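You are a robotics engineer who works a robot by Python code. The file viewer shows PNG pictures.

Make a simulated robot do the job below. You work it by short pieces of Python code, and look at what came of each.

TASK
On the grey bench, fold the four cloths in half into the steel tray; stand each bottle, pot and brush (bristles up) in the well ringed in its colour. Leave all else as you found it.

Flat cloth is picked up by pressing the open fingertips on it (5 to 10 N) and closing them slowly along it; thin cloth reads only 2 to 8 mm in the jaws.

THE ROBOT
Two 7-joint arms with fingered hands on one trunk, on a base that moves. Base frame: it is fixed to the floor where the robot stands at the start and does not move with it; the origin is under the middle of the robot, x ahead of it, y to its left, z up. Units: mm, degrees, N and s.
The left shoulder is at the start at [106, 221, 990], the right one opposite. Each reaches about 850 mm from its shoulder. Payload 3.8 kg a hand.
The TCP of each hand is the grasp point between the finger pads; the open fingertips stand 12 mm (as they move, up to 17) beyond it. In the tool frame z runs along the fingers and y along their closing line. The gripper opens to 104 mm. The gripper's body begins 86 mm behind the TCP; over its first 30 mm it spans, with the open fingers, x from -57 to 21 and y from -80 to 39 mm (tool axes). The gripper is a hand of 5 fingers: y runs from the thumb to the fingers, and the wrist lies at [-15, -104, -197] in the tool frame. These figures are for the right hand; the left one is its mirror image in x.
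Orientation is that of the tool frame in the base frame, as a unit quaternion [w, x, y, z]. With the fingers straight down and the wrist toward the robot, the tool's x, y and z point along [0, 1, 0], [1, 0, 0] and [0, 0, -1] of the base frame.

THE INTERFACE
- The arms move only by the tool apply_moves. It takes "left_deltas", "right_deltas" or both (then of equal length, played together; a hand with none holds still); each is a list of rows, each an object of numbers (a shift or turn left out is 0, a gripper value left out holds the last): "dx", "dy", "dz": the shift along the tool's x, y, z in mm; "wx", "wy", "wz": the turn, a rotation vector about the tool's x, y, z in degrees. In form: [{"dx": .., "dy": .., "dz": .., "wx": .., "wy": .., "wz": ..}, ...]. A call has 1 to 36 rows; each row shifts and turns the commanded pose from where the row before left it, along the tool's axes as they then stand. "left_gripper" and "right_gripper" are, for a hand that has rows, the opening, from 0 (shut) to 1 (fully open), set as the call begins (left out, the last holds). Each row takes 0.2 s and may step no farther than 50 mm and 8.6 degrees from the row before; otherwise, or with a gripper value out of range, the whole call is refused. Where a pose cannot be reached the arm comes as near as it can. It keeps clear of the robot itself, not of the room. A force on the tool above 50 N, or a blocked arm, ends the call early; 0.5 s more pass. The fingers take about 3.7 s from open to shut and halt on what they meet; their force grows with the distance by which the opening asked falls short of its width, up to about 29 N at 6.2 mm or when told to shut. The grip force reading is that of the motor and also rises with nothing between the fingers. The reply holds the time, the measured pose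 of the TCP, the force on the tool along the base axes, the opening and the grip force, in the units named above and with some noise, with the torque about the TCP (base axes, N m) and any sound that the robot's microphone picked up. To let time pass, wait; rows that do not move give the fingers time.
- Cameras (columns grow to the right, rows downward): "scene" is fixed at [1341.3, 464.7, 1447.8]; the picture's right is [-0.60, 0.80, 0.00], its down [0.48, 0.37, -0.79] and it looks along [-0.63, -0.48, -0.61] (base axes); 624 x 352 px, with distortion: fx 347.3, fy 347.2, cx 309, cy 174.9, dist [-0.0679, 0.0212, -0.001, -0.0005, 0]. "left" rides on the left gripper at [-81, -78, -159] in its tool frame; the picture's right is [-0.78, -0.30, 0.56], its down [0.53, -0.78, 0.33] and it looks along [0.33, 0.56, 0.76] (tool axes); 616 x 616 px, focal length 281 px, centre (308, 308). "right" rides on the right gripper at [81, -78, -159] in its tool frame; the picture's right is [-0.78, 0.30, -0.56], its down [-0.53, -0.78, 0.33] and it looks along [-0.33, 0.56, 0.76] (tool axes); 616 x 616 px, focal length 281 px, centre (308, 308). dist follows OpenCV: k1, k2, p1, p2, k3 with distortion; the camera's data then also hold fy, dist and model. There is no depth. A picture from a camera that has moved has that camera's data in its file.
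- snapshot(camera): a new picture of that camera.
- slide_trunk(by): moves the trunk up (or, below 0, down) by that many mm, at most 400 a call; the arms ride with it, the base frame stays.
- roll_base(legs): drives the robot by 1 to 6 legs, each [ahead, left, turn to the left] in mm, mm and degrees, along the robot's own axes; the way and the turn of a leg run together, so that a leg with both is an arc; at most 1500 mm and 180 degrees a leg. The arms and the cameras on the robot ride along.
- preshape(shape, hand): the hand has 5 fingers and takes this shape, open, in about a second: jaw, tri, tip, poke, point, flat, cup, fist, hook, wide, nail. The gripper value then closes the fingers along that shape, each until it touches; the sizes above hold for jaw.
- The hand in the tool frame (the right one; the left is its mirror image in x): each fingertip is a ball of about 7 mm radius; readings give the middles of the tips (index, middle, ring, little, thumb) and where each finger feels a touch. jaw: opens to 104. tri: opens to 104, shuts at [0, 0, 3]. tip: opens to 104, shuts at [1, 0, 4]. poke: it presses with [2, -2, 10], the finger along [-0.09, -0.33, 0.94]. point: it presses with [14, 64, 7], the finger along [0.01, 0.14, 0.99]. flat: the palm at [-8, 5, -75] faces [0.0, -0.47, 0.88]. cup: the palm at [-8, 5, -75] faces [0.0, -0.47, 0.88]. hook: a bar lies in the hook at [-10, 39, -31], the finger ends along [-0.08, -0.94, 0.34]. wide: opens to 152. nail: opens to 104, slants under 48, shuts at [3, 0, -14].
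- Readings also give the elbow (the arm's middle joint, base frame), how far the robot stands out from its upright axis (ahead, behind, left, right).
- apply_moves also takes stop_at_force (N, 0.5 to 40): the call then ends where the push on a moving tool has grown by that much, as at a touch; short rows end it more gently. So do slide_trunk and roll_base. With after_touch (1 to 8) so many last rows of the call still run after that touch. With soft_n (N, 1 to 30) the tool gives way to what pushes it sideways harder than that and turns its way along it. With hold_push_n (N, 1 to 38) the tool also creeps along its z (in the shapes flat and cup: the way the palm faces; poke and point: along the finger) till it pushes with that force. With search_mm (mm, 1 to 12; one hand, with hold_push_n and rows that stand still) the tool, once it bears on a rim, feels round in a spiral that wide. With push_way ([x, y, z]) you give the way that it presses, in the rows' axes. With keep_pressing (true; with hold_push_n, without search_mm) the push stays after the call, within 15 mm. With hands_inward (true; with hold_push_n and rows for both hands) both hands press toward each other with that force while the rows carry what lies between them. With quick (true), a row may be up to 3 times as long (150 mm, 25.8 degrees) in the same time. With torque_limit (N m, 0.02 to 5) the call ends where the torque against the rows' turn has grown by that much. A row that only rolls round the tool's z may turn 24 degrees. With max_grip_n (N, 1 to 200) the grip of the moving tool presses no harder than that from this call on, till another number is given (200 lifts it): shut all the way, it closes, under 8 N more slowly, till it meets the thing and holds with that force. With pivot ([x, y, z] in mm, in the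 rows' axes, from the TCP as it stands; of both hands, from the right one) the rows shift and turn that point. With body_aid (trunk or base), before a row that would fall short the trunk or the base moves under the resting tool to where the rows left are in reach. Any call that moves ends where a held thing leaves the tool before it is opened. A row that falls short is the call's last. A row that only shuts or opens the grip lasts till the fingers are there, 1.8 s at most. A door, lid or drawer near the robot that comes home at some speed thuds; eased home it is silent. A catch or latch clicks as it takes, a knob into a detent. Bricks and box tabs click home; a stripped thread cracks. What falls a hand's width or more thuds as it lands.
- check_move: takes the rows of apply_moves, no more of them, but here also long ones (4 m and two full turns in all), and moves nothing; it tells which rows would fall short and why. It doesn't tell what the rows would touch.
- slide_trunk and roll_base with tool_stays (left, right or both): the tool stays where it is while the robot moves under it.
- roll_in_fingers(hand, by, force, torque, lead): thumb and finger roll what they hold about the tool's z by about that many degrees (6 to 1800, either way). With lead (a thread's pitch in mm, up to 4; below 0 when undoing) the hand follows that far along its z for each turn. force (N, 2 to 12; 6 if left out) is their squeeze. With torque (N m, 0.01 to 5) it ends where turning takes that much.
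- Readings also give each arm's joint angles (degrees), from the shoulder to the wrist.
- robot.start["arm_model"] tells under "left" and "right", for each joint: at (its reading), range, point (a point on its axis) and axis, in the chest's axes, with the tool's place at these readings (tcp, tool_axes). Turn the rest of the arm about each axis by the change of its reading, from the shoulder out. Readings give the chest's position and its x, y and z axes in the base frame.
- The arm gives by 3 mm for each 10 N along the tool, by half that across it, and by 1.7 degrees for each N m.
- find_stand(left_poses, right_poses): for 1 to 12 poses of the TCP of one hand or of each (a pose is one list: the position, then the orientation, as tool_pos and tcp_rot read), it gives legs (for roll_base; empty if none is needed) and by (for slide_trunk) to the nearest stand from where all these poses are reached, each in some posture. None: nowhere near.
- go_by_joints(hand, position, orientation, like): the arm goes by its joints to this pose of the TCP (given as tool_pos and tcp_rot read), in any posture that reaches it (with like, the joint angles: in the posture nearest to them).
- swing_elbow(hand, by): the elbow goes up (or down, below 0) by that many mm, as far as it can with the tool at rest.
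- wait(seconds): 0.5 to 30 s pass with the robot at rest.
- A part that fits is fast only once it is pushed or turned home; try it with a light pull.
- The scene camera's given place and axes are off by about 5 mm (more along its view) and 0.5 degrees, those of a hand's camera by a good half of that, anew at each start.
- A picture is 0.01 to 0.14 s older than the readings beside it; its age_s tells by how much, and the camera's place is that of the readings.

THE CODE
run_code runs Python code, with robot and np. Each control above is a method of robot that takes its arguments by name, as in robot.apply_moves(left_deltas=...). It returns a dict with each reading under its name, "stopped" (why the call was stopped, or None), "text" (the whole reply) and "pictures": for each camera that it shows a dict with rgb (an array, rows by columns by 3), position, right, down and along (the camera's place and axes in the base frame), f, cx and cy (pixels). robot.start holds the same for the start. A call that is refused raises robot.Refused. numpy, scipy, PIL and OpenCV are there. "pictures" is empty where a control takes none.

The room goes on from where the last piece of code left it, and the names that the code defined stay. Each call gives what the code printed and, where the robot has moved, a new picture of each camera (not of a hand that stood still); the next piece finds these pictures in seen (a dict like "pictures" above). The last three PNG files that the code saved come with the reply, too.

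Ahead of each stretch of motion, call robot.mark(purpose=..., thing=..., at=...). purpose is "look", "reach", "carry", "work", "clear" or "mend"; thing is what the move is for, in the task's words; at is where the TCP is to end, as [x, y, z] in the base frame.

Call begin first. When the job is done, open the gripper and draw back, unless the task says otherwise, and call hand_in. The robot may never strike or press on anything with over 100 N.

Request:
begin()

```text
The code runs in /workdir/runs/start0.
clock: 0.0
left_tool_pos: [461.1, 121.2, 1020.9]
left_tcp_rot: [-0.004, 0.71, 0.705, -0.001]
left_ft_force: [0.0, 0.0, 0.0]
left_torque: [0.0, 0.0, 0.0]
left_finger_gap: 103.8
left_finger_force: 0.0
left_shape: jaw
left_fingertips: [[-6.2, 57.6, 3.4], [11.1, 59.4, 4.5], [28.1, 60.4, -0.7], [43.1, 57.1, -19.5], [0.6, -59.4, 1.3]]
left_joint angles: [143.0, 52.0, -80.2, 122.7, 92.0, -97.0, 70.1]
left_elbow: [273.1, 433.2, 1105.0]
right_tool_pos: [426.0, -231.1, 1085.0]
right_tcp_rot: [0.001, 0.708, 0.707, 0.003]
right_ft_force: [0.0, 0.0, 0.0]
right_torque: [0.0, 0.0, 0.0]
right_finger_gap: 103.8
right_finger_force: 0.2
right_shape: jaw
right_fingertips: [[6.4, 58.5, 2.4], [-10.6, 59.4, 3.9], [-28.1, 59.3, 0.5], [-43.0, 57.6, -18.4], [-0.2, -59.1, 1.4]]
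right_joint angles: [27.5, 120.3, 40.2, 119.9, 116.0, -82.6, 46.2]
right_elbow: [107.1, -463.1, 1155.3]
trunk travel left (down, up): [-91.0, 365.0]
robot x, y, heading: [1.5, 0.0, 0.2]
stands out: [540.0, 380.0, 500.0, 540.0]
chest position: [68.8, -0.0, 1003.1]
chest axes: [[0.9404, 0.0, -0.3402], [0.0, 1.0, 0.0], [0.3402, 0.0, 0.9404]]
at 0 s; pictures: scene, right, left
```

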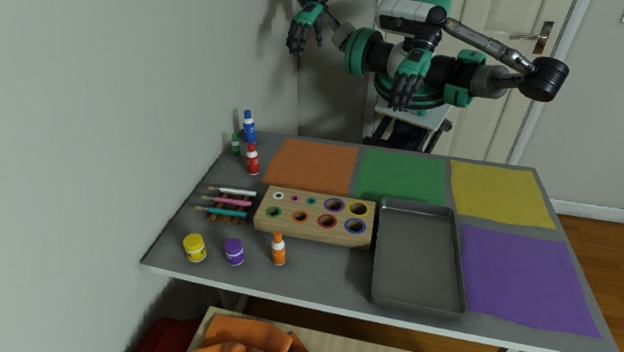

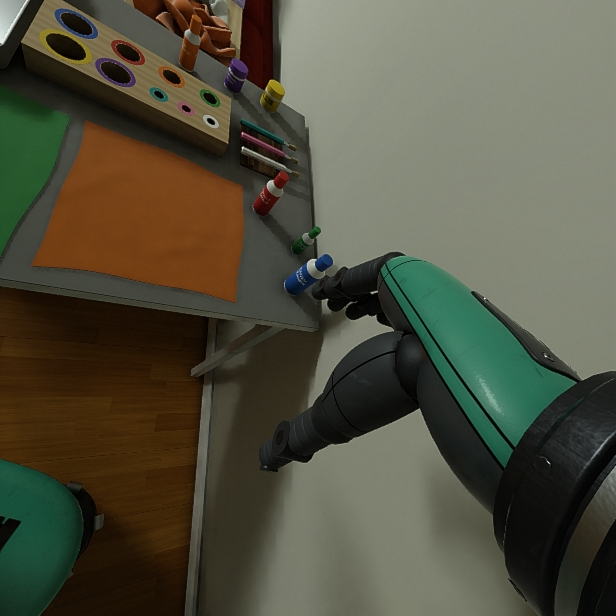

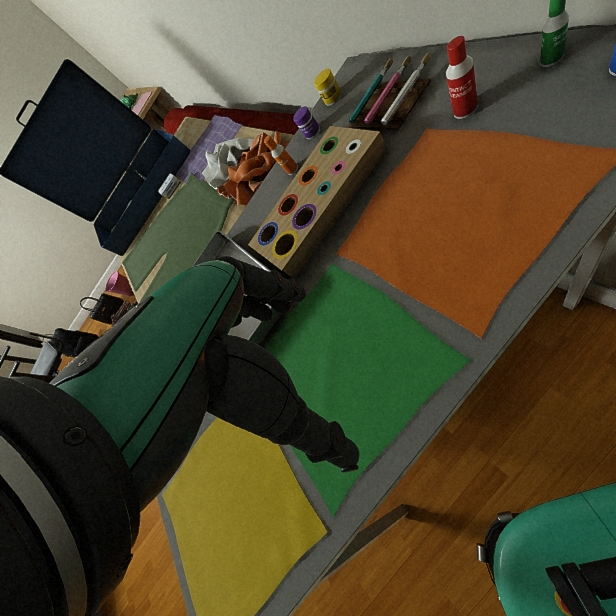

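```python
import json, os
from PIL import Image
s = robot.start
print(s.keys())
for k,v in s.items():
    if k not in ('pictures','text'):
        print(k, v)
for c,p in s['pictures'].items():
    print(c, {k:(v if k!='rgb' else v.shape) for k,v in p.items()})
print(os.getcwd(), os.listdir('.'))
def up(rgb, box=None, k=3, name='a.png'):
    im = Image.fromarray(rgb)
    if box: im = im.crop(box)
    im = im.resize((int(im.width*k), int(im.height*k)), Image.BICUBIC)
    im.save(name)
up(s['pictures']['scene']['rgb'], (130,90,624,352), 3, 'sc.png')
up(s['pictures']['right']['rgb'], (0,0,360,360), 4, 'r.png')
up(s['pictures']['left']['rgb'], (200,0,616,400), 3.5, 'l.png')
```

```text
dict_keys(['stopped', 'text', 'clock', 'left_tool_pos', 'left_tcp_rot', 'left_ft_force', 'left_torque', 'left_finger_gap', 'left_finger_force', 'left_shape', 'left_fingertips', 'left_joint angles', 'left_elbow', 'right_tool_pos', 'right_tcp_rot', 'right_ft_force', 'right_torque', 'right_finger_gap', 'right_finger_force', 'right_shape', 'right_fingertips', 'right_joint angles', 'right_elbow', 'trunk travel left (down, up)', 'robot x, y, heading', 'stands out', 'chest position', 'chest axes', 'pictures', 'arm_model'])
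stopped None
clock 0.0
left_tool_pos [461.1, 121.2, 1020.9]
left_tcp_rot [-0.004, 0.71, 0.705, -0.001]
left_ft_force [0.0, 0.0, 0.0]
left_torque [0.0, 0.0, 0.0]
left_finger_gap 103.8
left_finger_force 0.0
left_shape jaw
left_fingertips [[-6.2, 57.6, 3.4], [11.1, 59.4, 4.5], [28.1, 60.4, -0.7], [43.1, 57.1, -19.5], [0.6, -59.4, 1.3]]
left_joint angles [143.0, 52.0, -80.2, 122.7, 92.0, -97.0, 70.1]
left_elbow [273.1, 433.2, 1105.0]
right_tool_pos [426.0, -231.1, 1085.0]
right_tcp_rot [0.001, 0.708, 0.707, 0.003]
right_ft_force [0.0, 0.0, 0.0]
right_torque [0.0, 0.0, 0.0]
right_finger_gap 103.8
right_finger_force 0.2
right_shape jaw
right_fingertips [[6.4, 58.5, 2.4], [-10.6, 59.4, 3.9], [-28.1, 59.3, 0.5], [-43.0, 57.6, -18.4], [-0.2, -59.1, 1.4]]
right_joint angles [27.5, 120.3, 40.2, 119.9, 116.0, -82.6, 46.2]
right_elbow [107.1, -463.1, 1155.3]
trunk travel left (down, up) [-91.0, 365.0]
robot x, y, heading [1.5, 0.0, 0.2]
stands out [540.0, 380.0, 500.0, 540.0]
chest position [68.8, -0.0, 1003.1]
chest axes [[0.9404, 0.0, -0.3402], [0.0, 1.0, 0.0], [0.3402, 0.0, 0.9404]]
arm_model {'left': {'at': [142.98, 52.02, -80.21, 122.65, 91.96, -96.99, 70.12], 'range': [[-66.0, 170.0], [-23.0, 147.0], [-147.0, 147.0], [2.0, 144.0], [-164.0, 164.0], [-115.0, 115.0], [-172.0, 172.0]], 'point': [[39.6, 152.1, 0.2], [39.6, 221.1, 0.2], [72.1, 290.2, 43.2], [157.6, 433.3, 165.1], [180.5, 345.1, 224.9], [198.2, 136.4, 301.4], [244.1, 136.3, 271.1]], 'axis': [[0.0, -1.0, 0.0], [-0.7986, 0.0, 0.6019], [-0.3704, -0.7882, -0.4915], [0.8676, -0.1047, -0.486], [-0.0794, 0.9359, -0.3433], [-0.5202, -0.3327, -0.7866], [-0.8344, 0.0013, 0.5512]], 'slides': [False, False, False, False, False, False, False], 'tcp': [362.5, 121.3, 150.4], 'tool_axes': [[0.0054, 1.0, 0.0058], [0.9423, -0.0071, 0.3346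], [0.3346, 0.0037, -0.9423]]}, 'right': {'at': [27.52, 120.34, 40.22, 119.92, 115.99, -82.59, 46.19], 'range': [[-66.0, 170.0], [-23.0, 147.0], [-147.0, 147.0], [2.0, 144.0], [-164.0, 164.0], [-115.0, 115.0], [-172.0, 172.0]], 'point': [[39.6, -152.1, 0.2], [39.6, -221.1, 0.2], [19.2, -296.7, 39.4], [-16.2, -463.5, 156.0], [34.4, -405.9, 233.6], [141.5, -246.9, 347.6], [187.7, -246.7, 317.8]], 'axis': [[0.0, -1.0, 0.0], [-0.8867, 0.0, -0.4624], [-0.2336, -0.863, 0.4479], [-0.8772, 0.3858, 0.2858], [0.48, 0.7132, 0.5108], [0.3904, -0.6952, 0.6036], [0.8409, 0.0024, -0.5412]], 'slides': [False, False, False, False, False, False, False], 'tcp': [307.7, -231.2, 198.7], 'tool_axes': [[0.0001, 1.0, 0.0046], [0.9383, -0.0017, 0.3459], [0.3459, 0.0043, -0.9383]]}}
scene {'position': array([1341.3,  464.7, 1447.8]), 'right': array([-0.605 ,  0.7962,  0.    ]), 'down': array([ 0.4848,  0.3684, -0.7933]), 'along': array([-0.6316, -0.4799, -0.6089]), 'f': 347.3, 'cx': 309.0, 'cy': 174.9, 'fy': 347.2, 'dist': array([-0.0679,  0.0212, -0.001 , -0.0005,  0.    ]), 'model': 'radial', 'age_s': 0.026, 'rgb': (352, 624, 3)}
right {'position': array([ 346.7, -150.2, 1245. ]), 'right': array([ 0.291 , -0.7782,  0.5565]), 'down': array([-0.7756, -0.5325, -0.3391]), 'along': array([ 0.5602, -0.3329, -0.7586]), 'f': 281.3, 'cx': 308.0, 'cy': 308.0, 'age_s': 0.05, 'rgb': (616, 616, 3)}
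left {'position': array([ 383.9,   40.8, 1180.4]), 'right': array([-0.3046, -0.7727, -0.5569]), 'down': array([-0.7747,  0.5412, -0.3272]), 'along': array([ 0.5542,  0.3317, -0.7634]), 'f': 281.3, 'cx': 308.0, 'cy': 308.0, 'age_s': 0.023, 'rgb': (616, 616, 3)}
/workdir/runs/start0 ['now.json', '.link', '.new', '.mark', '.shown', 'printed.txt', 'pics']
at 0 s; pictures: sc.png, r.png, l.png
```

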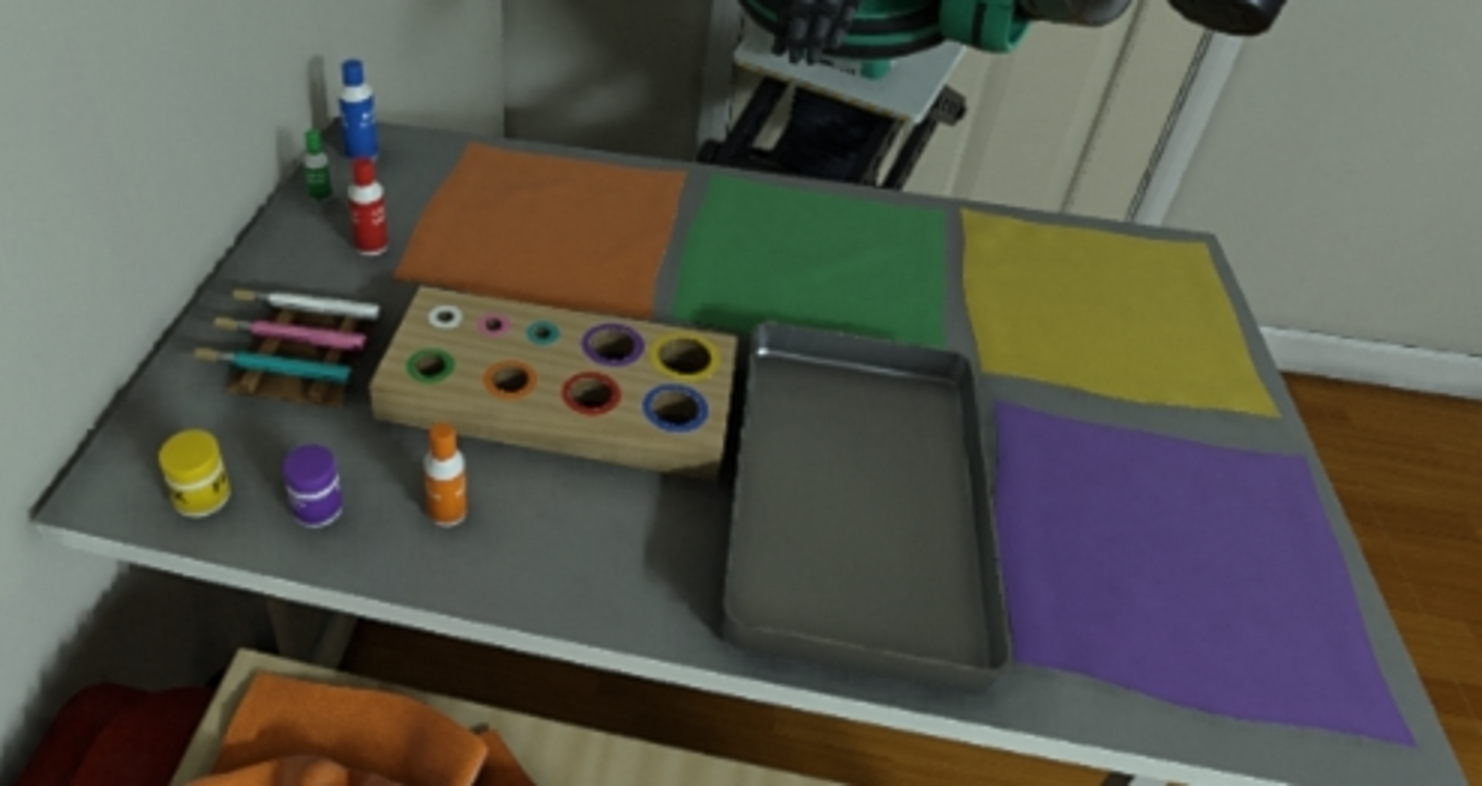

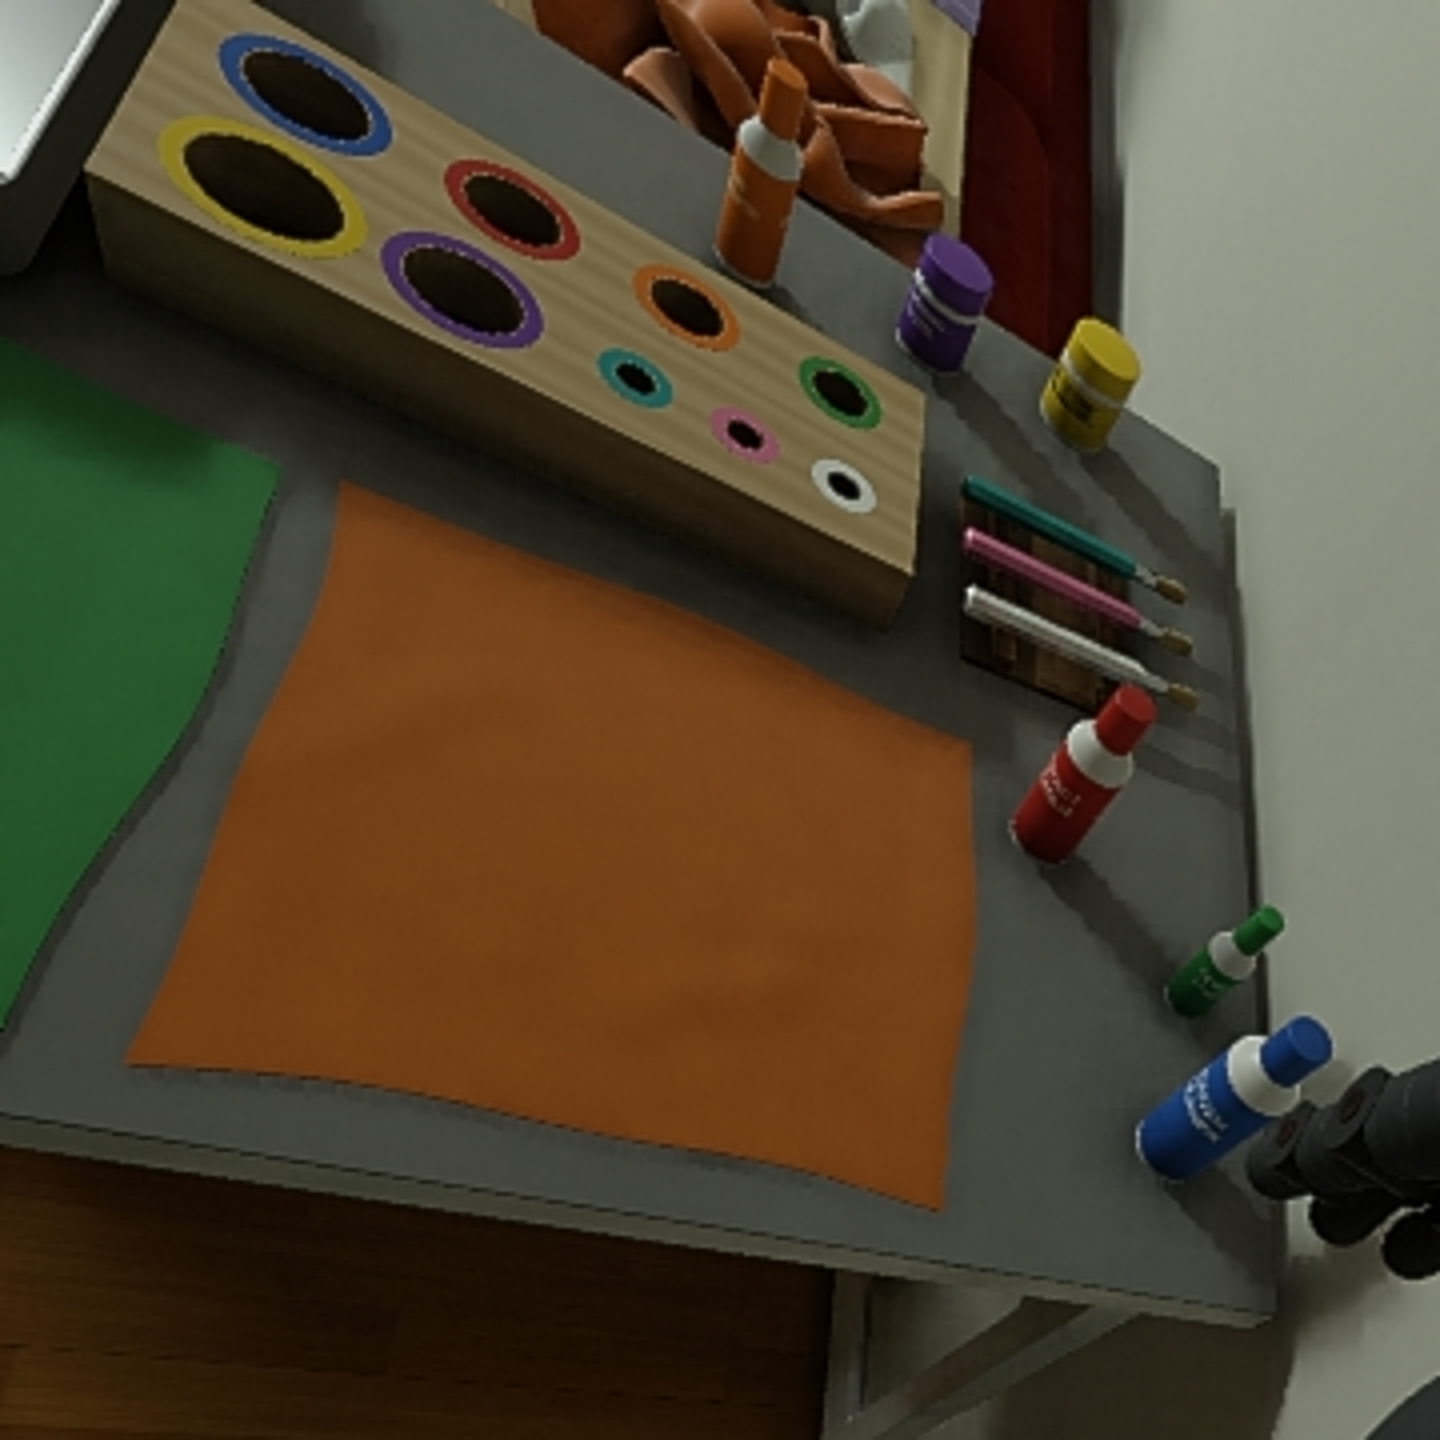

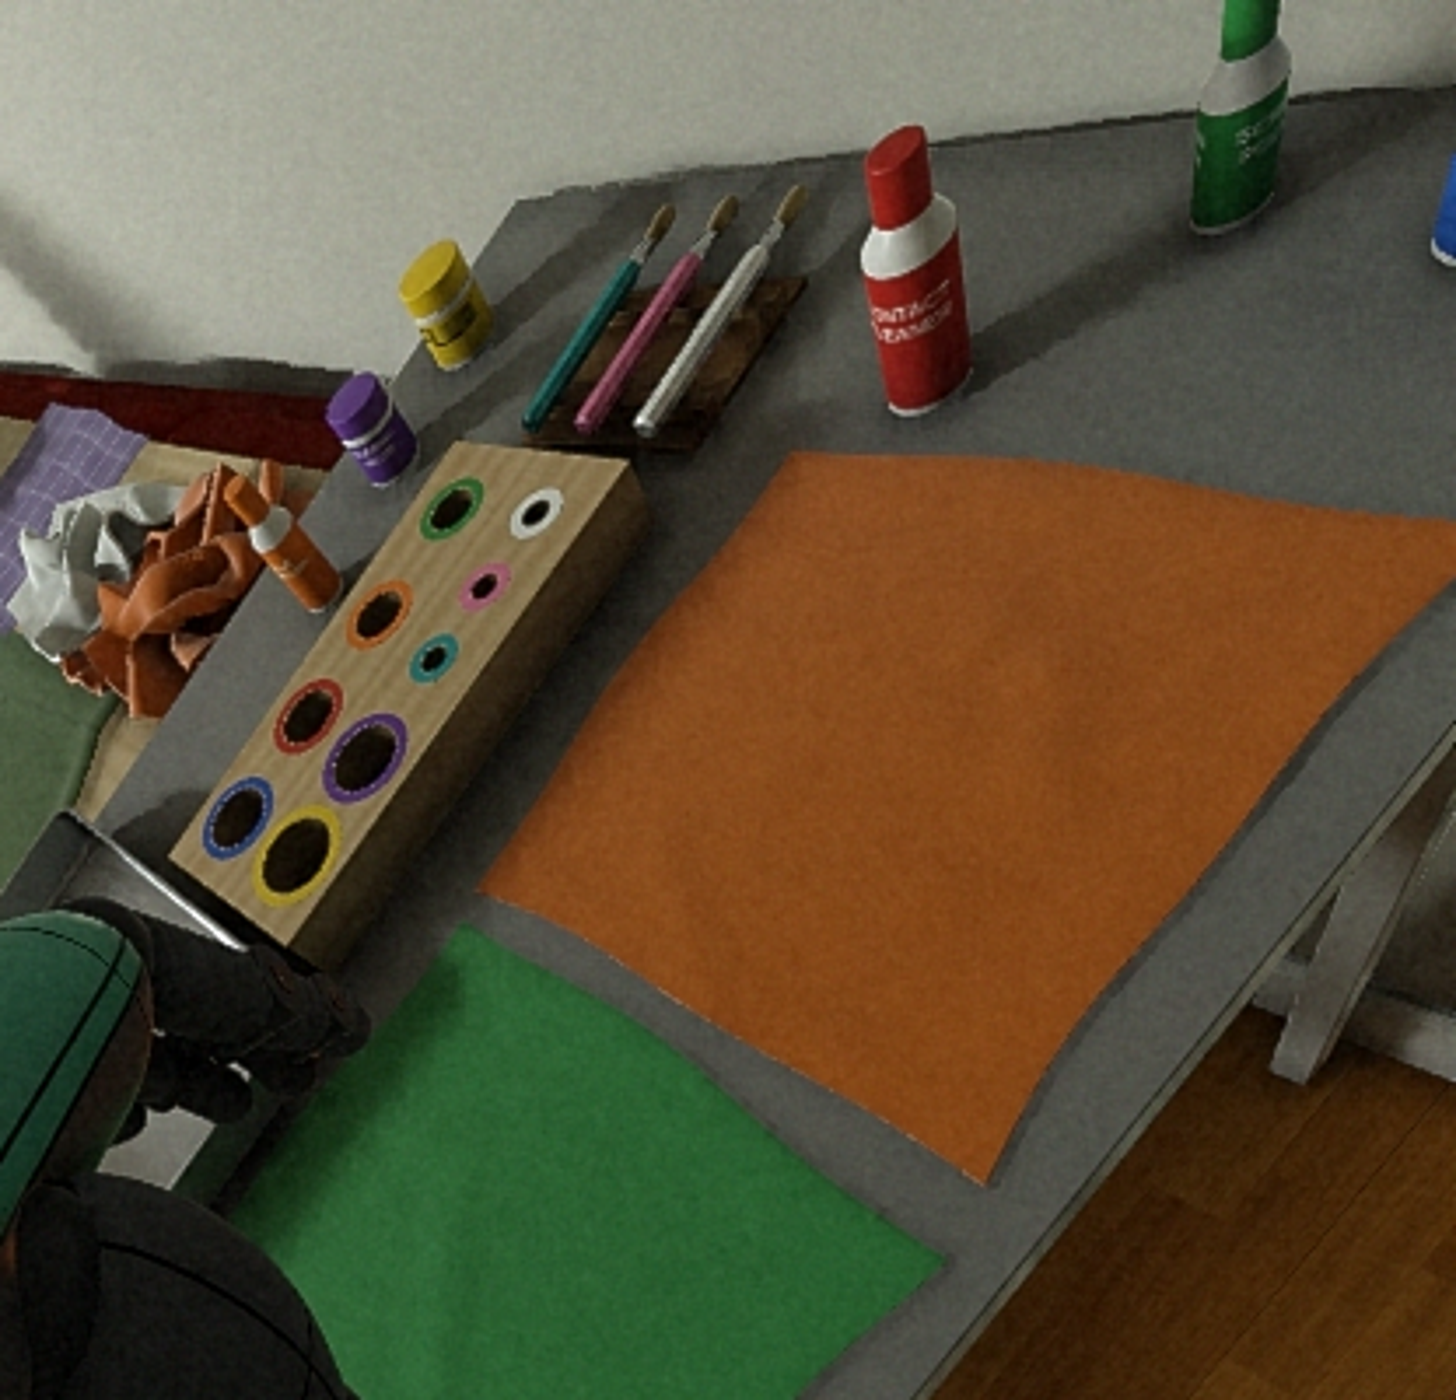

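```python
import cv2, time
from scipy.spatial.transform import Rotation as Rot
from scipy.optimize import least_squares
np.set_printoptions(precision=1, suppress=True, linewidth=160)
def camK(p):
    K=np.array([[p['f'],0,p['cx']],[0,p.get('fy',p['f']),p['cy']],[0,0,1.]])
    d=np.array(p.get('dist',np.zeros(5)),float)
    R=np.array([p['right'],p['down'],p['along']],float)
    U,_,Vt=np.linalg.svd(R); R=U@Vt
    return K,d,R,np.array(p['position'],float)
def ray(p,u,v):
    K,d,R,C=camK(p)
    n=cv2.undistortPoints(np.array([[[u,v]]],float),K,d)[0,0]
    r=R.T@np.array([n[0],n[1],1]); return C,r/np.linalg.norm(r)
def proj(p,P):
    K,d,R,C=camK(p)
    P=np.atleast_2d(np.array(P,float))
    X=(P-C)@R.T
    uv,_=cv2.projectPoints(X.reshape(-1,1,3),np.zeros(3),np.zeros(3),K,d)
    return uv.reshape(-1,2)
def onz(p,u,v,z):
    C,r=ray(p,u,v); return C+r*(z-C[2])/r[2]
def tri(obs):
    A=np.zeros((3,3));b=np.zeros(3);rs=[]
    for p,u,v in obs:
        C,r=ray(p,u,v);M=np.eye(3)-np.outer(r,r);A+=M;b+=M@C;rs.append((C,M))
    X=np.linalg.solve(A,b)
    return X,[round(float(np.linalg.norm(M@(X-C))),1) for C,M in rs]
P0=s['pictures']; S,Rr,L=P0['scene'],P0['right'],P0['left']
fs=lambda x,y:(S,130+x/3-0.5+0.5,90+y/3)
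fr=lambda x,y:(Rr,x/4,y/4)
fl=lambda x,y:(L,200+x/3.5,y/3.5)
pts={
'or_farR':[fs(396,277),fr(971,744),fl(793,452)],
'or_farL':[fr(342,481),fl(477,890)],
'or_nearL':[fs(686,171),fr(126,1062),fl(988,1186)],
'or_nearR':[fs(470,143),fr(943,1211)],
'gr_farR':[fr(281,466),fl(463,924)],
'gr_nearR':[fs(711,173),fl(946,1262)],
'w_white':[fs(445,317),fr(843,486),fl(536,513)],
'w_pink':[fs(493,324),fr(745,434),fl(484,586)],
'w_teal':[fs(542,332),fr(635,377),fl(433,658)],
'w_purple':[fs(613,344),fr(463,289),fl(364,758)],
'w_yellow':[fs(684,356),fr(262,186),fl(297,856)],
'w_green':[fs(430,364),fr(840,393),fl(451,509)],
'w_orange':[fs(510,379),fr(686,307),fl(378,614)],
'w_red':[fs(591,393),fr(512,210),fl(308,716)],
'w_blue':[fs(675,407),fr(305,95),fl(238,817)],
'blk_nearR':[fs(420,287),fr(913,573),fl(626,459)],
'blk_farR':[fs(371,386),fr(925,394),fl(456,442)],
'blk_nearL':[fs(738,335),fr(86,168),fl(287,945)],
'top_red':[fs(364,163),fr(1133,706),fl(895,148)],
'top_blue':[fs(351,65),fr(1308,1040)],
'top_green':[fs(313,133),fr(1270,919)],
'top_orange':[fs(442,431),fr(787,73),fl(236,487)],
'top_purple':[fs(311,461),fr(958,260),fl(352,397)],
'top_yellow':[fs(189,450),fr(1108,346),fl(428,266)],
'bench_farR':[fs(32,517),fr(1219,468),fl(518,200)],
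'bench_nearR':[fs(335,118),fr(1276,1315)],
'bw_tip':[fs(233,295),fr(1198,701),fl(803,186)],
'bw_end':[fs(378,311),fr(966,597),fl(643,432)],
'bp_tip':[fs(214,322),fr(1192,647),fl(733,196)],
'bp_end':[fs(364,342),fr(966,538),fl(583,428)],
'bt_tip':[fs(194,353),fr(1187,596),fl(671,205)],
'bt_end':[fs(350,374),fr(964,485),fl(529,426)],
}
for k,o in pts.items():
    X,e=tri(o); print(k,X,e)
```

```text
or_farR [ 805.3 -109.8  826.9] [1.3, 7.2, 7.4]
or_farL [685.7 107.8 848.1] [5.3, 5.3]
or_nearL [474.7  15.5 827. ] [3.5, 5.0, 4.4]
or_nearR [ 579.7 -208.3  829. ] [1.0, 1.0]
gr_farR [674.4 120.5 848.3] [5.4, 5.4]
gr_nearR [457.6  35.6 821.6] [1.3, 1.3]
w_white [849.8  -5.3 862.4] [2.1, 8.0, 7.8]
w_pink [832.3  33.8 863. ] [2.2, 8.1, 7.7]
w_teal [815.   73.1 863.1] [2.5, 8.3, 7.5]
w_purple [790.5 128.2 862.5] [2.4, 8.5, 7.6]
w_yellow [766. 183. 862.] [3.1, 9.3, 7.7]
w_green [901.8  24.5 863.1] [2.3, 8.3, 8.0]
w_orange [875.2  86.  862.6] [2.2, 8.6, 8.0]
w_red [848.4 146.3 862.4] [2.3, 8.9, 8.0]
w_blue [821.1 207.3 862.4] [2.6, 9.3, 7.8]
blk_nearR [833.4 -49.7 862.9] [1.6, 7.2, 7.2]
blk_farR [948.8   2.3 862.3] [1.4, 9.0, 8.8]
blk_nearL [718.3 205.  863. ] [1.7, 8.2, 7.5]
top_red [ 782.2 -161.4  923.5] [1.6, 6.4, 6.6]
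top_blue [ 674.1 -286.4  941.4] [1.3, 1.3]
top_green [ 757.8 -261.1  908. ] [0.8, 0.8]
top_orange [984.8 112.8 913.7] [1.5, 9.9, 9.4]
top_purple [1039.9   33.4  877.1] [1.5, 9.9, 9.8]
top_yellow [1087.5  -44.6  877.3] [1.7, 10.0, 10.0]
bench_farR [1180.7 -127.3  825.5] [3.4, 9.4, 10.2]
bench_nearR [ 630.7 -373.4  826.6] [2.0, 2.0]
bw_tip [ 930.4 -192.3  845.5] [1.6, 8.2, 8.5]
bw_end [866.7 -69.5 846. ] [2.8, 7.9, 8.2]
bp_tip [ 965.8 -174.2  846.4] [2.3, 8.4, 8.8]
bp_end [903.3 -51.5 845.9] [2.2, 8.4, 8.5]
bt_tip [1001.9 -156.4  846.2] [2.2, 8.7, 9.1]
bt_end [938.3 -33.6 845.6] [1.9, 8.3, 8.3]
at 0 s; pictures: none, as the robot has not moved
```

```python
def adj(p,x):
    K,d,R,C=camK(p)
    q=dict(p); Rn=R@Rot.from_rotvec(np.radians(x[3:6])).as_matrix().T
    q['position']=C+x[:3]; q['right'],q['down'],q['along']=Rn; return q
names=list(pts)
cams=[S,Rr,L]
ci=lambda p:[i for i,c in enumerate(cams) if c is p][0]
X0=np.array([tri(pts[k])[0] for k in names])
flat_blk=[k for k in names if k.startswith('w_') or k.startswith('blk')]
flat_b=[k for k in names if k.startswith('or_') or k.startswith('gr_')]
def res(x):
    cs=[adj(c,x[6*i:6*i+6]) for i,c in enumerate(cams)]
    zb,zk=x[18:20]; X=x[20:].reshape(-1,3); r=[]
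    for k,P in zip(names,X):
        w=0.4 if k.startswith('w_') else 0.8
        for p,u,v in pts[k]:
            r+=list((proj(cs[ci(p)],P)[0]-[u-0.5,v-0.5]-PO)/w)
        if k in flat_blk: r.append((P[2]-zk)/0.3)
        if k in flat_b: r.append((P[2]-zb-2)/2)
        if k.startswith('bench'): r.append((P[2]-zb)/1)
    r+=list(x[0:3]/5)+list(x[3:6]/0.4)+list(x[6:9]/3.5)+list(x[9:12]/0.5)+list(x[12:15]/3.5)+list(x[15:18]/0.5)
    return np.array(r)
for PO in (0.5,0.0):
    o=least_squares(res,np.r_[np.zeros(18),820,862,X0.ravel()],loss='soft_l1')
    print(PO,o.cost); print(np.round(o.x[:18].reshape(3,6),2).tolist(), o.x[18:20])
XB=dict(zip(names,o.x[20:].reshape(-1,3)))
cs=[adj(c,o.x[6*i:6*i+6]) for i,c in enumerate(cams)]
for k in names: print(k,XB[k],[np.round(proj(cs[ci(p)],XB[k])[0]-[u-.5,v-.5],1).tolist() for p,u,v in pts[k]])
```

```text
0.5 12.305111901523885
[[0.22, -1.26, 1.83, 0.44, 0.08, 0.1], [0.26, -0.49, -5.68, -0.45, 0.36, -0.26], [-0.37, 1.14, 2.7, -0.06, -0.16, 0.33]] [820.4 859. ]
0.0 12.042089510262556
[[0.08, -0.98, 1.48, 0.53, 0.1, 0.05], [0.24, -0.74, -4.88, -0.45, 0.35, -0.27], [-0.29, 1.28, 2.73, -0.07, -0.12, 0.37]] [821.5 860. ]
or_farR [ 806.1 -110.2  823.8] [[-0.5, 0.0], [-0.8, -0.0], [0.1, -0.2]]
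or_farL [705.4 115.7 823.3] [[-0.1, 0.0], [0.0, -0.1]]
or_nearL [473.9  14.7 823.9] [[0.2, 0.1], [-0.2, 0.6], [-0.3, -0.4]]
or_nearR [ 576.3 -211.2  823.7] [[-0.2, 0.0], [-0.1, 0.0]]
gr_farR [693.8 129.3 823.1] [[-0.2, 0.1], [0.0, -0.4]]
gr_nearR [458.6  38.1 823.3] [[0.3, -0.0], [0.0, -0.1]]
w_white [849.8  -5.4 859.9] [[-0.0, -0.1], [-0.0, -0.1], [0.0, -0.0]]
w_pink [832.5  33.8 860. ] [[-0.0, 0.2], [-0.2, 0.0], [0.1, -0.1]]
w_teal [815.   73.3 860.1] [[0.1, 0.3], [0.0, 0.1], [0.1, 0.0]]
w_purple [790.  128.1 860. ] [[-0.1, -0.0], [-0.0, 0.0], [-0.1, 0.0]]
w_yellow [765.  183.1 860. ] [[0.3, -0.2], [0.2, 0.1], [-0.5, 0.1]]
w_green [902.   24.6 860. ] [[0.1, 0.3], [-0.1, -0.1], [0.3, -0.1]]
w_orange [874.9  86.  860. ] [[0.0, -0.0], [0.1, -0.1], [0.1, 0.1]]
w_red [847.7 146.2 859.9] [[-0.1, -0.2], [0.1, -0.1], [-0.0, 0.1]]
w_blue [820.  207.2 859.9] [[0.0, -0.2], [0.3, -0.1], [-0.1, 0.3]]
blk_nearR [834.  -49.9 860. ] [[-0.4, 0.1], [-0.2, -0.2], [0.3, 0.1]]
blk_farR [948.6   2.4 860. ] [[-0.2, -0.4], [-0.3, -0.1], [-0.1, -0.2]]
blk_nearL [718.2 204.6 860. ] [[-0.9, 0.3], [-0.3, 0.2], [-0.1, -0.1]]
top_red [ 782.9 -161.8  921.3] [[-0.2, -0.2], [0.1, -0.2], [0.1, 0.2]]
top_blue [ 670.9 -288.9  935.7] [[0.3, 0.3], [0.2, -0.0]]
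top_green [ 754.4 -264.4  901.9] [[0.0, 0.0], [0.0, -0.0]]
top_orange [984.5 113.1 911. ] [[-0.1, -0.1], [-0.1, 0.1], [-0.3, 0.0]]
top_purple [1040.1   33.7  874.1] [[-0.2, -0.2], [0.0, 0.1], [-0.3, 0.2]]
top_yellow [1088.   -44.3  874.4] [[-0.2, -0.3], [0.3, 0.1], [-0.3, 0.4]]
bench_farR [1181.9 -126.7  821.6] [[0.4, 0.6], [-0.1, -0.2], [0.5, -0.5]]
bench_nearR [ 627.  -375.9  821.4] [[0.4, -0.1], [0.2, -0.1]]
bw_tip [ 931.1 -192.5  842.9] [[-0.3, -0.4], [-0.1, 0.2], [-0.1, 0.1]]
bw_end [867.3 -69.2 842.8] [[0.2, 0.5], [-0.5, -0.0], [0.2, -0.6]]
bp_tip [ 966.5 -174.1  843.6] [[-0.0, -0.0], [0.0, 0.1], [-0.1, 0.0]]
bp_end [903.7 -51.4 843. ] [[0.0, 0.2], [-0.4, 0.1], [0.0, -0.4]]
bt_tip [1002.6 -156.3  843.3] [[-0.1, -0.1], [0.1, 0.1], [-0.1, 0.1]]
bt_end [938.6 -33.5 842.6] [[-0.1, 0.0], [-0.2, -0.2], [0.2, -0.1]]
at 0 s; pictures: none, as the robot has not moved
```

```python
TH=np.radians(24.2)
eu=np.array([np.cos(TH),np.sin(TH),0]); ev=np.array([-np.sin(TH),np.cos(TH),0]); ez=np.array([0,0,1.])
RB=np.array([eu,ev,ez]).T   # bench->base
B=lambda P:np.array(P,float)@RB      # base->bench
W=lambda Q:np.array(Q,float)@RB.T    # bench->base
CADJ={'scene':o.x[0:6].copy()}
Sa,Ra,La=cs
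for k in names: print(k,B(XB[k]))
def ortho(p,z,ur=(380,1060),vr=(-660,620),k=1.2,name=None,grid=50,marks=()):
    us=np.arange(ur[1],ur[0],-1/k); vs=np.arange(vr[1],vr[0],-1/k)
    V,U=np.meshgrid(vs,us)
    P=W(np.stack([U.ravel(),V.ravel(),np.full(U.size,z)],1))
    K,d,R,C=camK(p); X=(P-C)@R.T
    x=X[:,0]/X[:,2]; y=X[:,1]/X[:,2]; r2=x*x+y*y
    f=1+d[0]*r2+d[1]*r2*r2
    xd=x*f+2*d[2]*x*y+d[3]*(r2+2*x*x); yd=y*f+d[2]*(r2+2*y*y)+2*d[3]*x*y
    mx=(K[0,0]*xd+K[0,2]); my=(K[1,1]*yd+K[1,2]); mx[X[:,2]<=0]=-99
    im=cv2.remap(p['rgb'],mx.reshape(U.shape).astype(np.float32),my.reshape(U.shape).astype(np.float32),cv2.INTER_CUBIC)
    im=np.ascontiguousarray(im)
    if grid:
        ov=im.copy()
        for u in range(int(np.ceil(ur[0]/grid))*grid,int(ur[1]),grid):
            yy=int(round((ur[1]-u)*k)); cv2.line(ov,(0,yy),(im.shape[1],yy),(255,255,255),1); cv2.putText(im,str(u),(2,yy-2),0,0.4,(0,255,255),1);cv2.putText(ov,str(u),(2,yy-2),0,0.4,(0,255,255),1)
        for v in range(int(np.ceil(vr[0]/grid))*grid,int(vr[1]),grid):
            xx=int(round((vr[1]-v)*k)); cv2.line(ov,(xx,0),(xx,im.shape[0]),(255,255,255),1); cv2.putText(im,str(v),(xx+2,12),0,0.4,(0,255,255),1);cv2.putText(ov,str(v),(xx+2,12),0,0.4,(0,255,255),1)
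        im=cv2.addWeighted(im,0.78,ov,0.22,0)
    for m in marks:
        cv2.drawMarker(im,(int(round((vr[1]-m[1])*k)),int(round((ur[1]-m[0])*k))),(255,0,255),cv2.MARKER_CROSS,12,1)
    if name: Image.fromarray(im).save(name)
    return im
ortho(Sa,823,name='o1.png'); ortho(La,823,name='o2.png'); _=ortho(Ra,823,name='o3.png')
```

```text
or_farR [ 690.1 -430.9  823.8]
or_farL [ 690.8 -183.6  823.3]
or_nearL [ 438.3 -180.8  823.9]
or_nearR [ 439.1 -428.9  823.7]
gr_farR [ 685.8 -166.5  823.1]
gr_nearR [ 433.9 -153.2  823.3]
w_white [ 772.9 -353.2  859.9]
w_pink [ 773.2 -310.4  860. ]
w_teal [ 773.4 -267.3  860.1]
w_purple [ 773.1 -207.   860. ]
w_yellow [ 772.9 -146.6  860. ]
w_green [ 832.9 -347.3  860. ]
w_orange [ 833.3 -280.2  860. ]
w_red [ 833.1 -214.2  859.9]
w_blue [ 832.9 -147.1  859.9]
blk_nearR [ 740.3 -387.4  860. ]
blk_farR [ 866.2 -386.7  860. ]
blk_nearL [ 738.9 -107.8  860. ]
top_red [ 647.8 -468.5  921.3]
top_blue [ 493.5 -538.5  935.7]
top_green [ 579.7 -550.4  901.9]
top_orange [ 944.3 -300.4  911. ]
top_purple [ 962.5 -395.6  874.1]
top_yellow [ 974.3 -486.4  874.4]
bench_farR [1026.  -600.1  821.6]
bench_nearR [ 417.8 -599.9  821.4]
bw_tip [ 770.4 -557.3  842.9]
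bw_end [ 762.7 -418.7  842.8]
bp_tip [ 810.2 -555.   843.6]
bp_end [ 803.2 -417.3  843. ]
bt_tip [ 850.4 -553.6  843.3]
bt_end [ 842.3 -415.3  842.6]
at 0 s; pictures: o1.png, o2.png, o3.png
```

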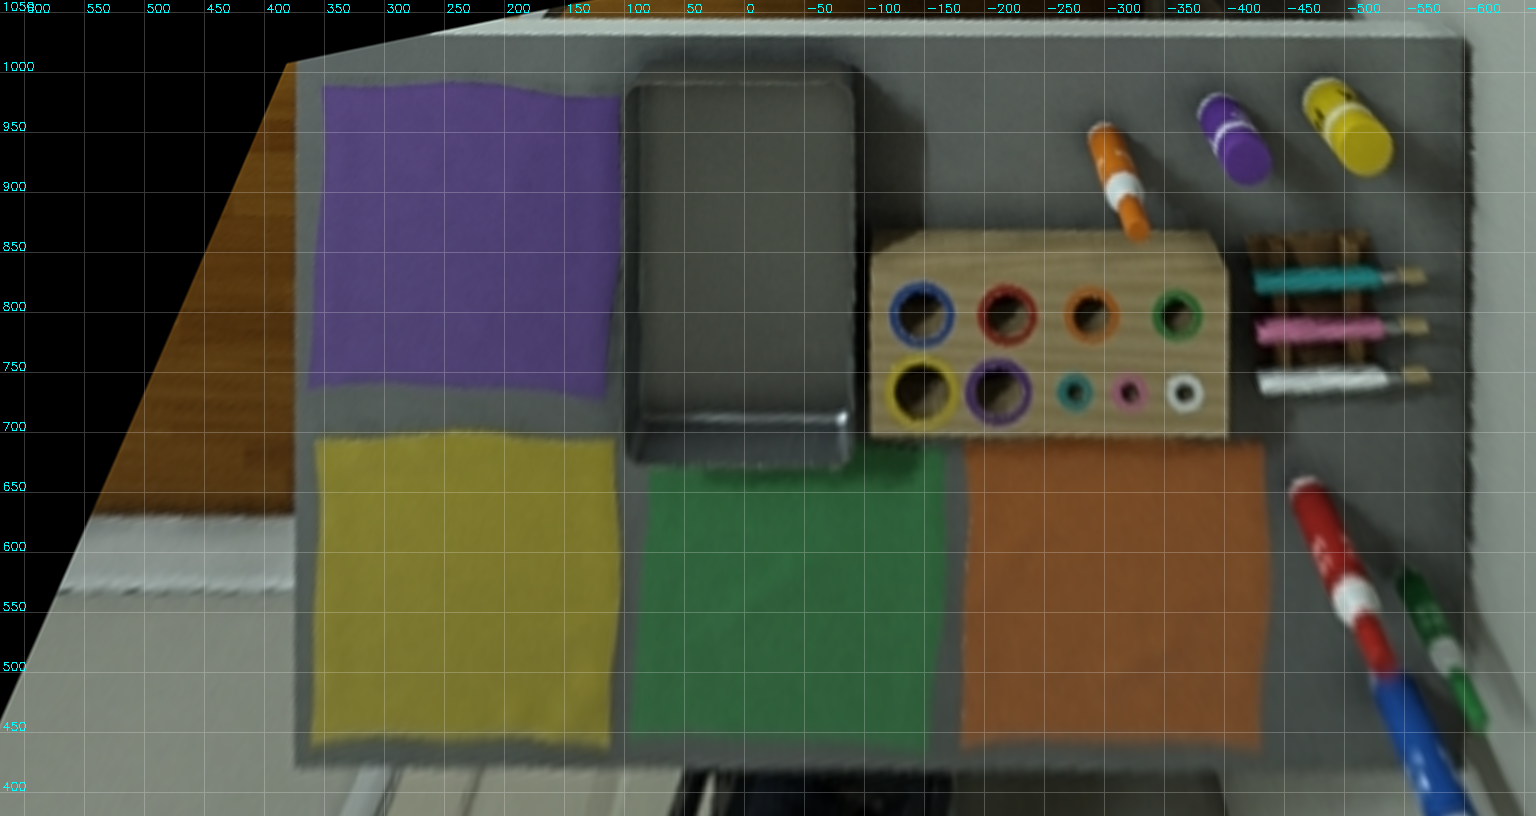

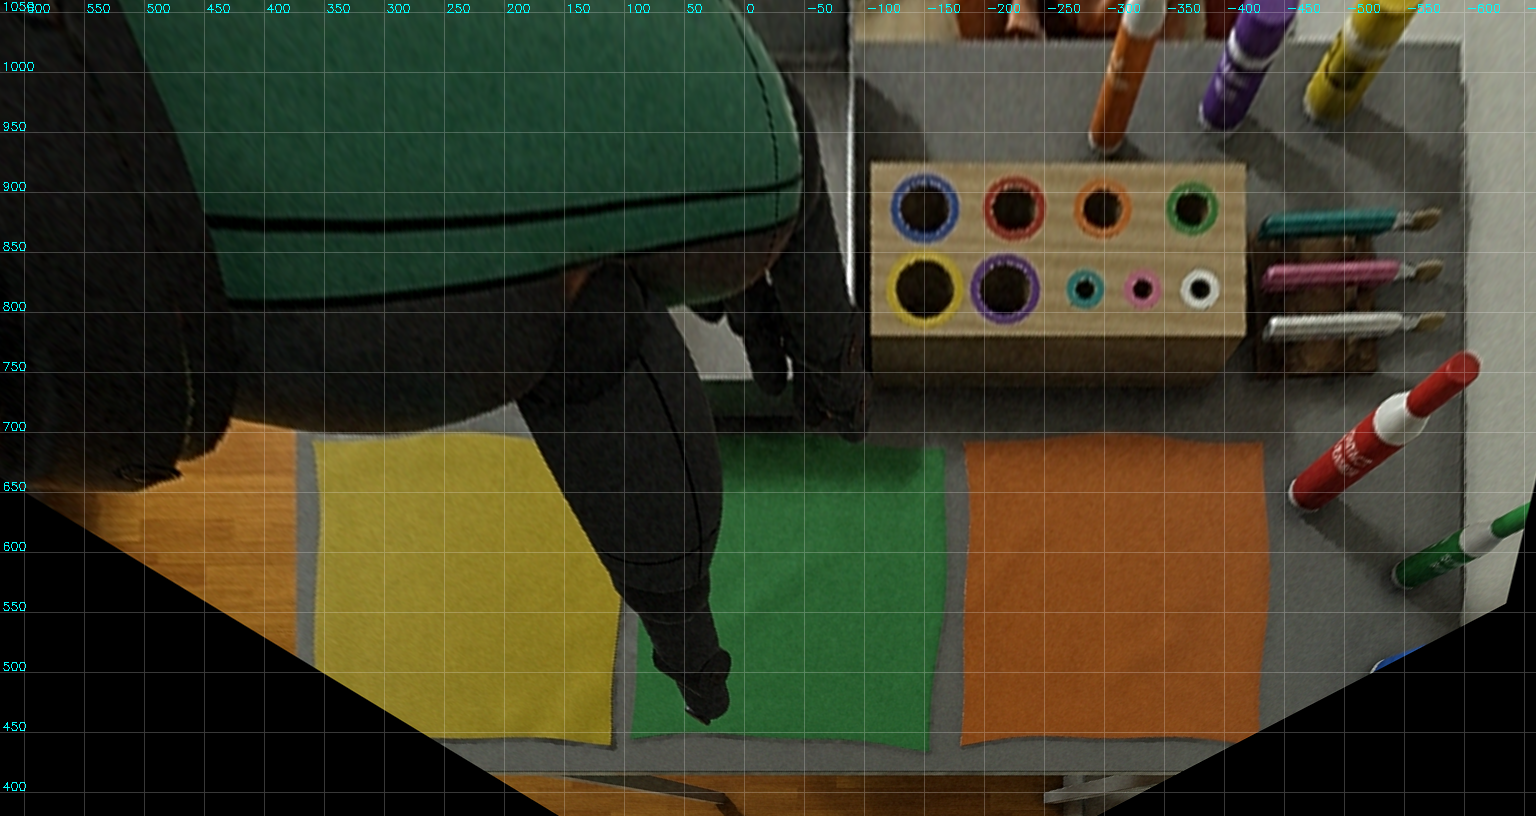

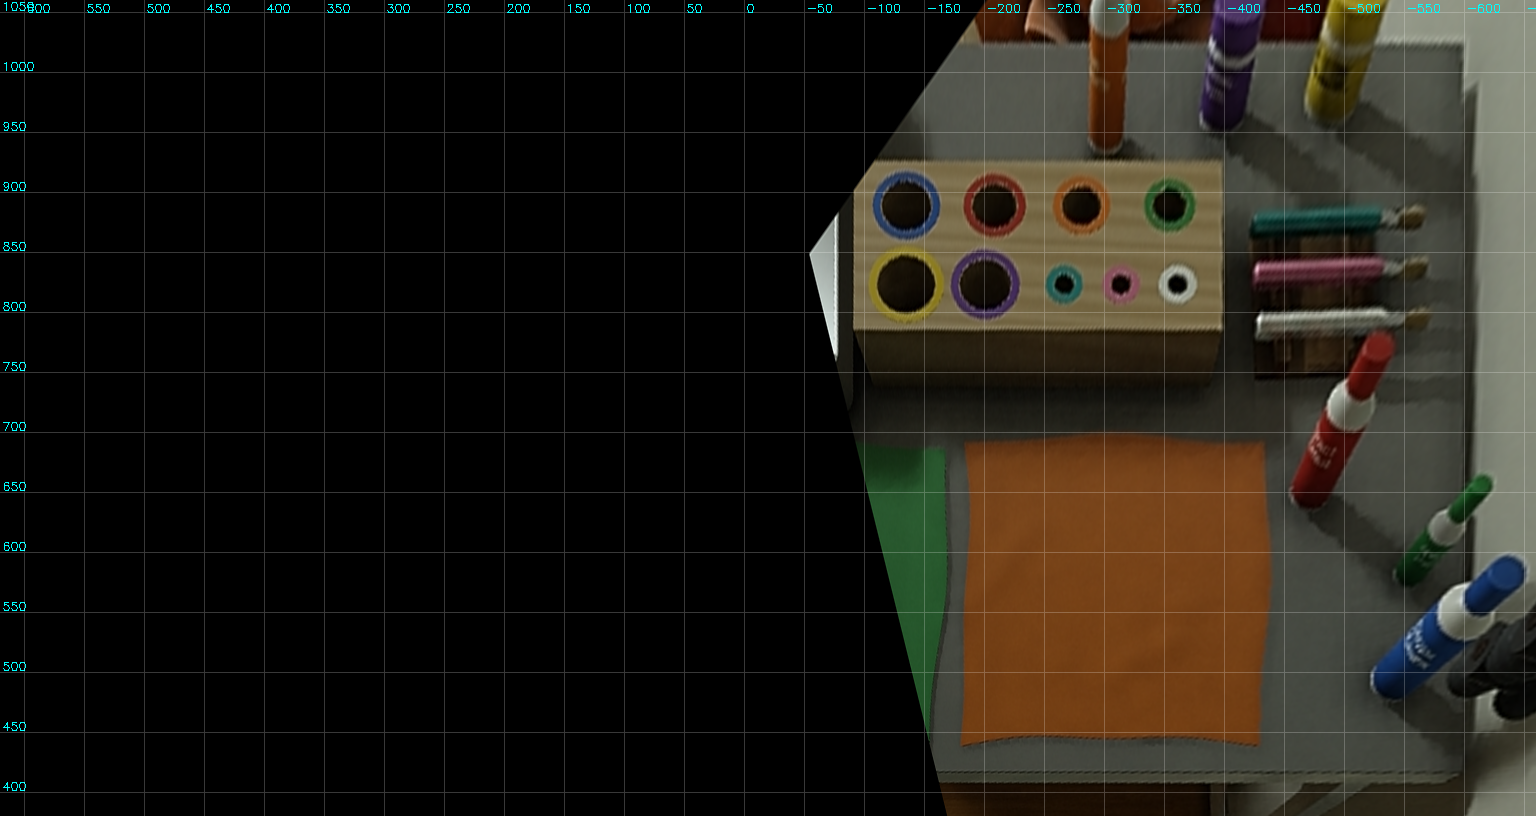

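```python
def gam(rgb,g=0.6): return (255*(rgb/255.)**g).astype(np.uint8)
up(gam(S['rgb']),(270,0,624,180),4.2,'a.png')
up(gam(Rr['rgb']),(0,250,366,616),3,'b.png')
up(gam(L['rgb']),(250,200,616,616),3,'c.png')
```

```text
at 0 s; pictures: a.png, b.png, c.png
```

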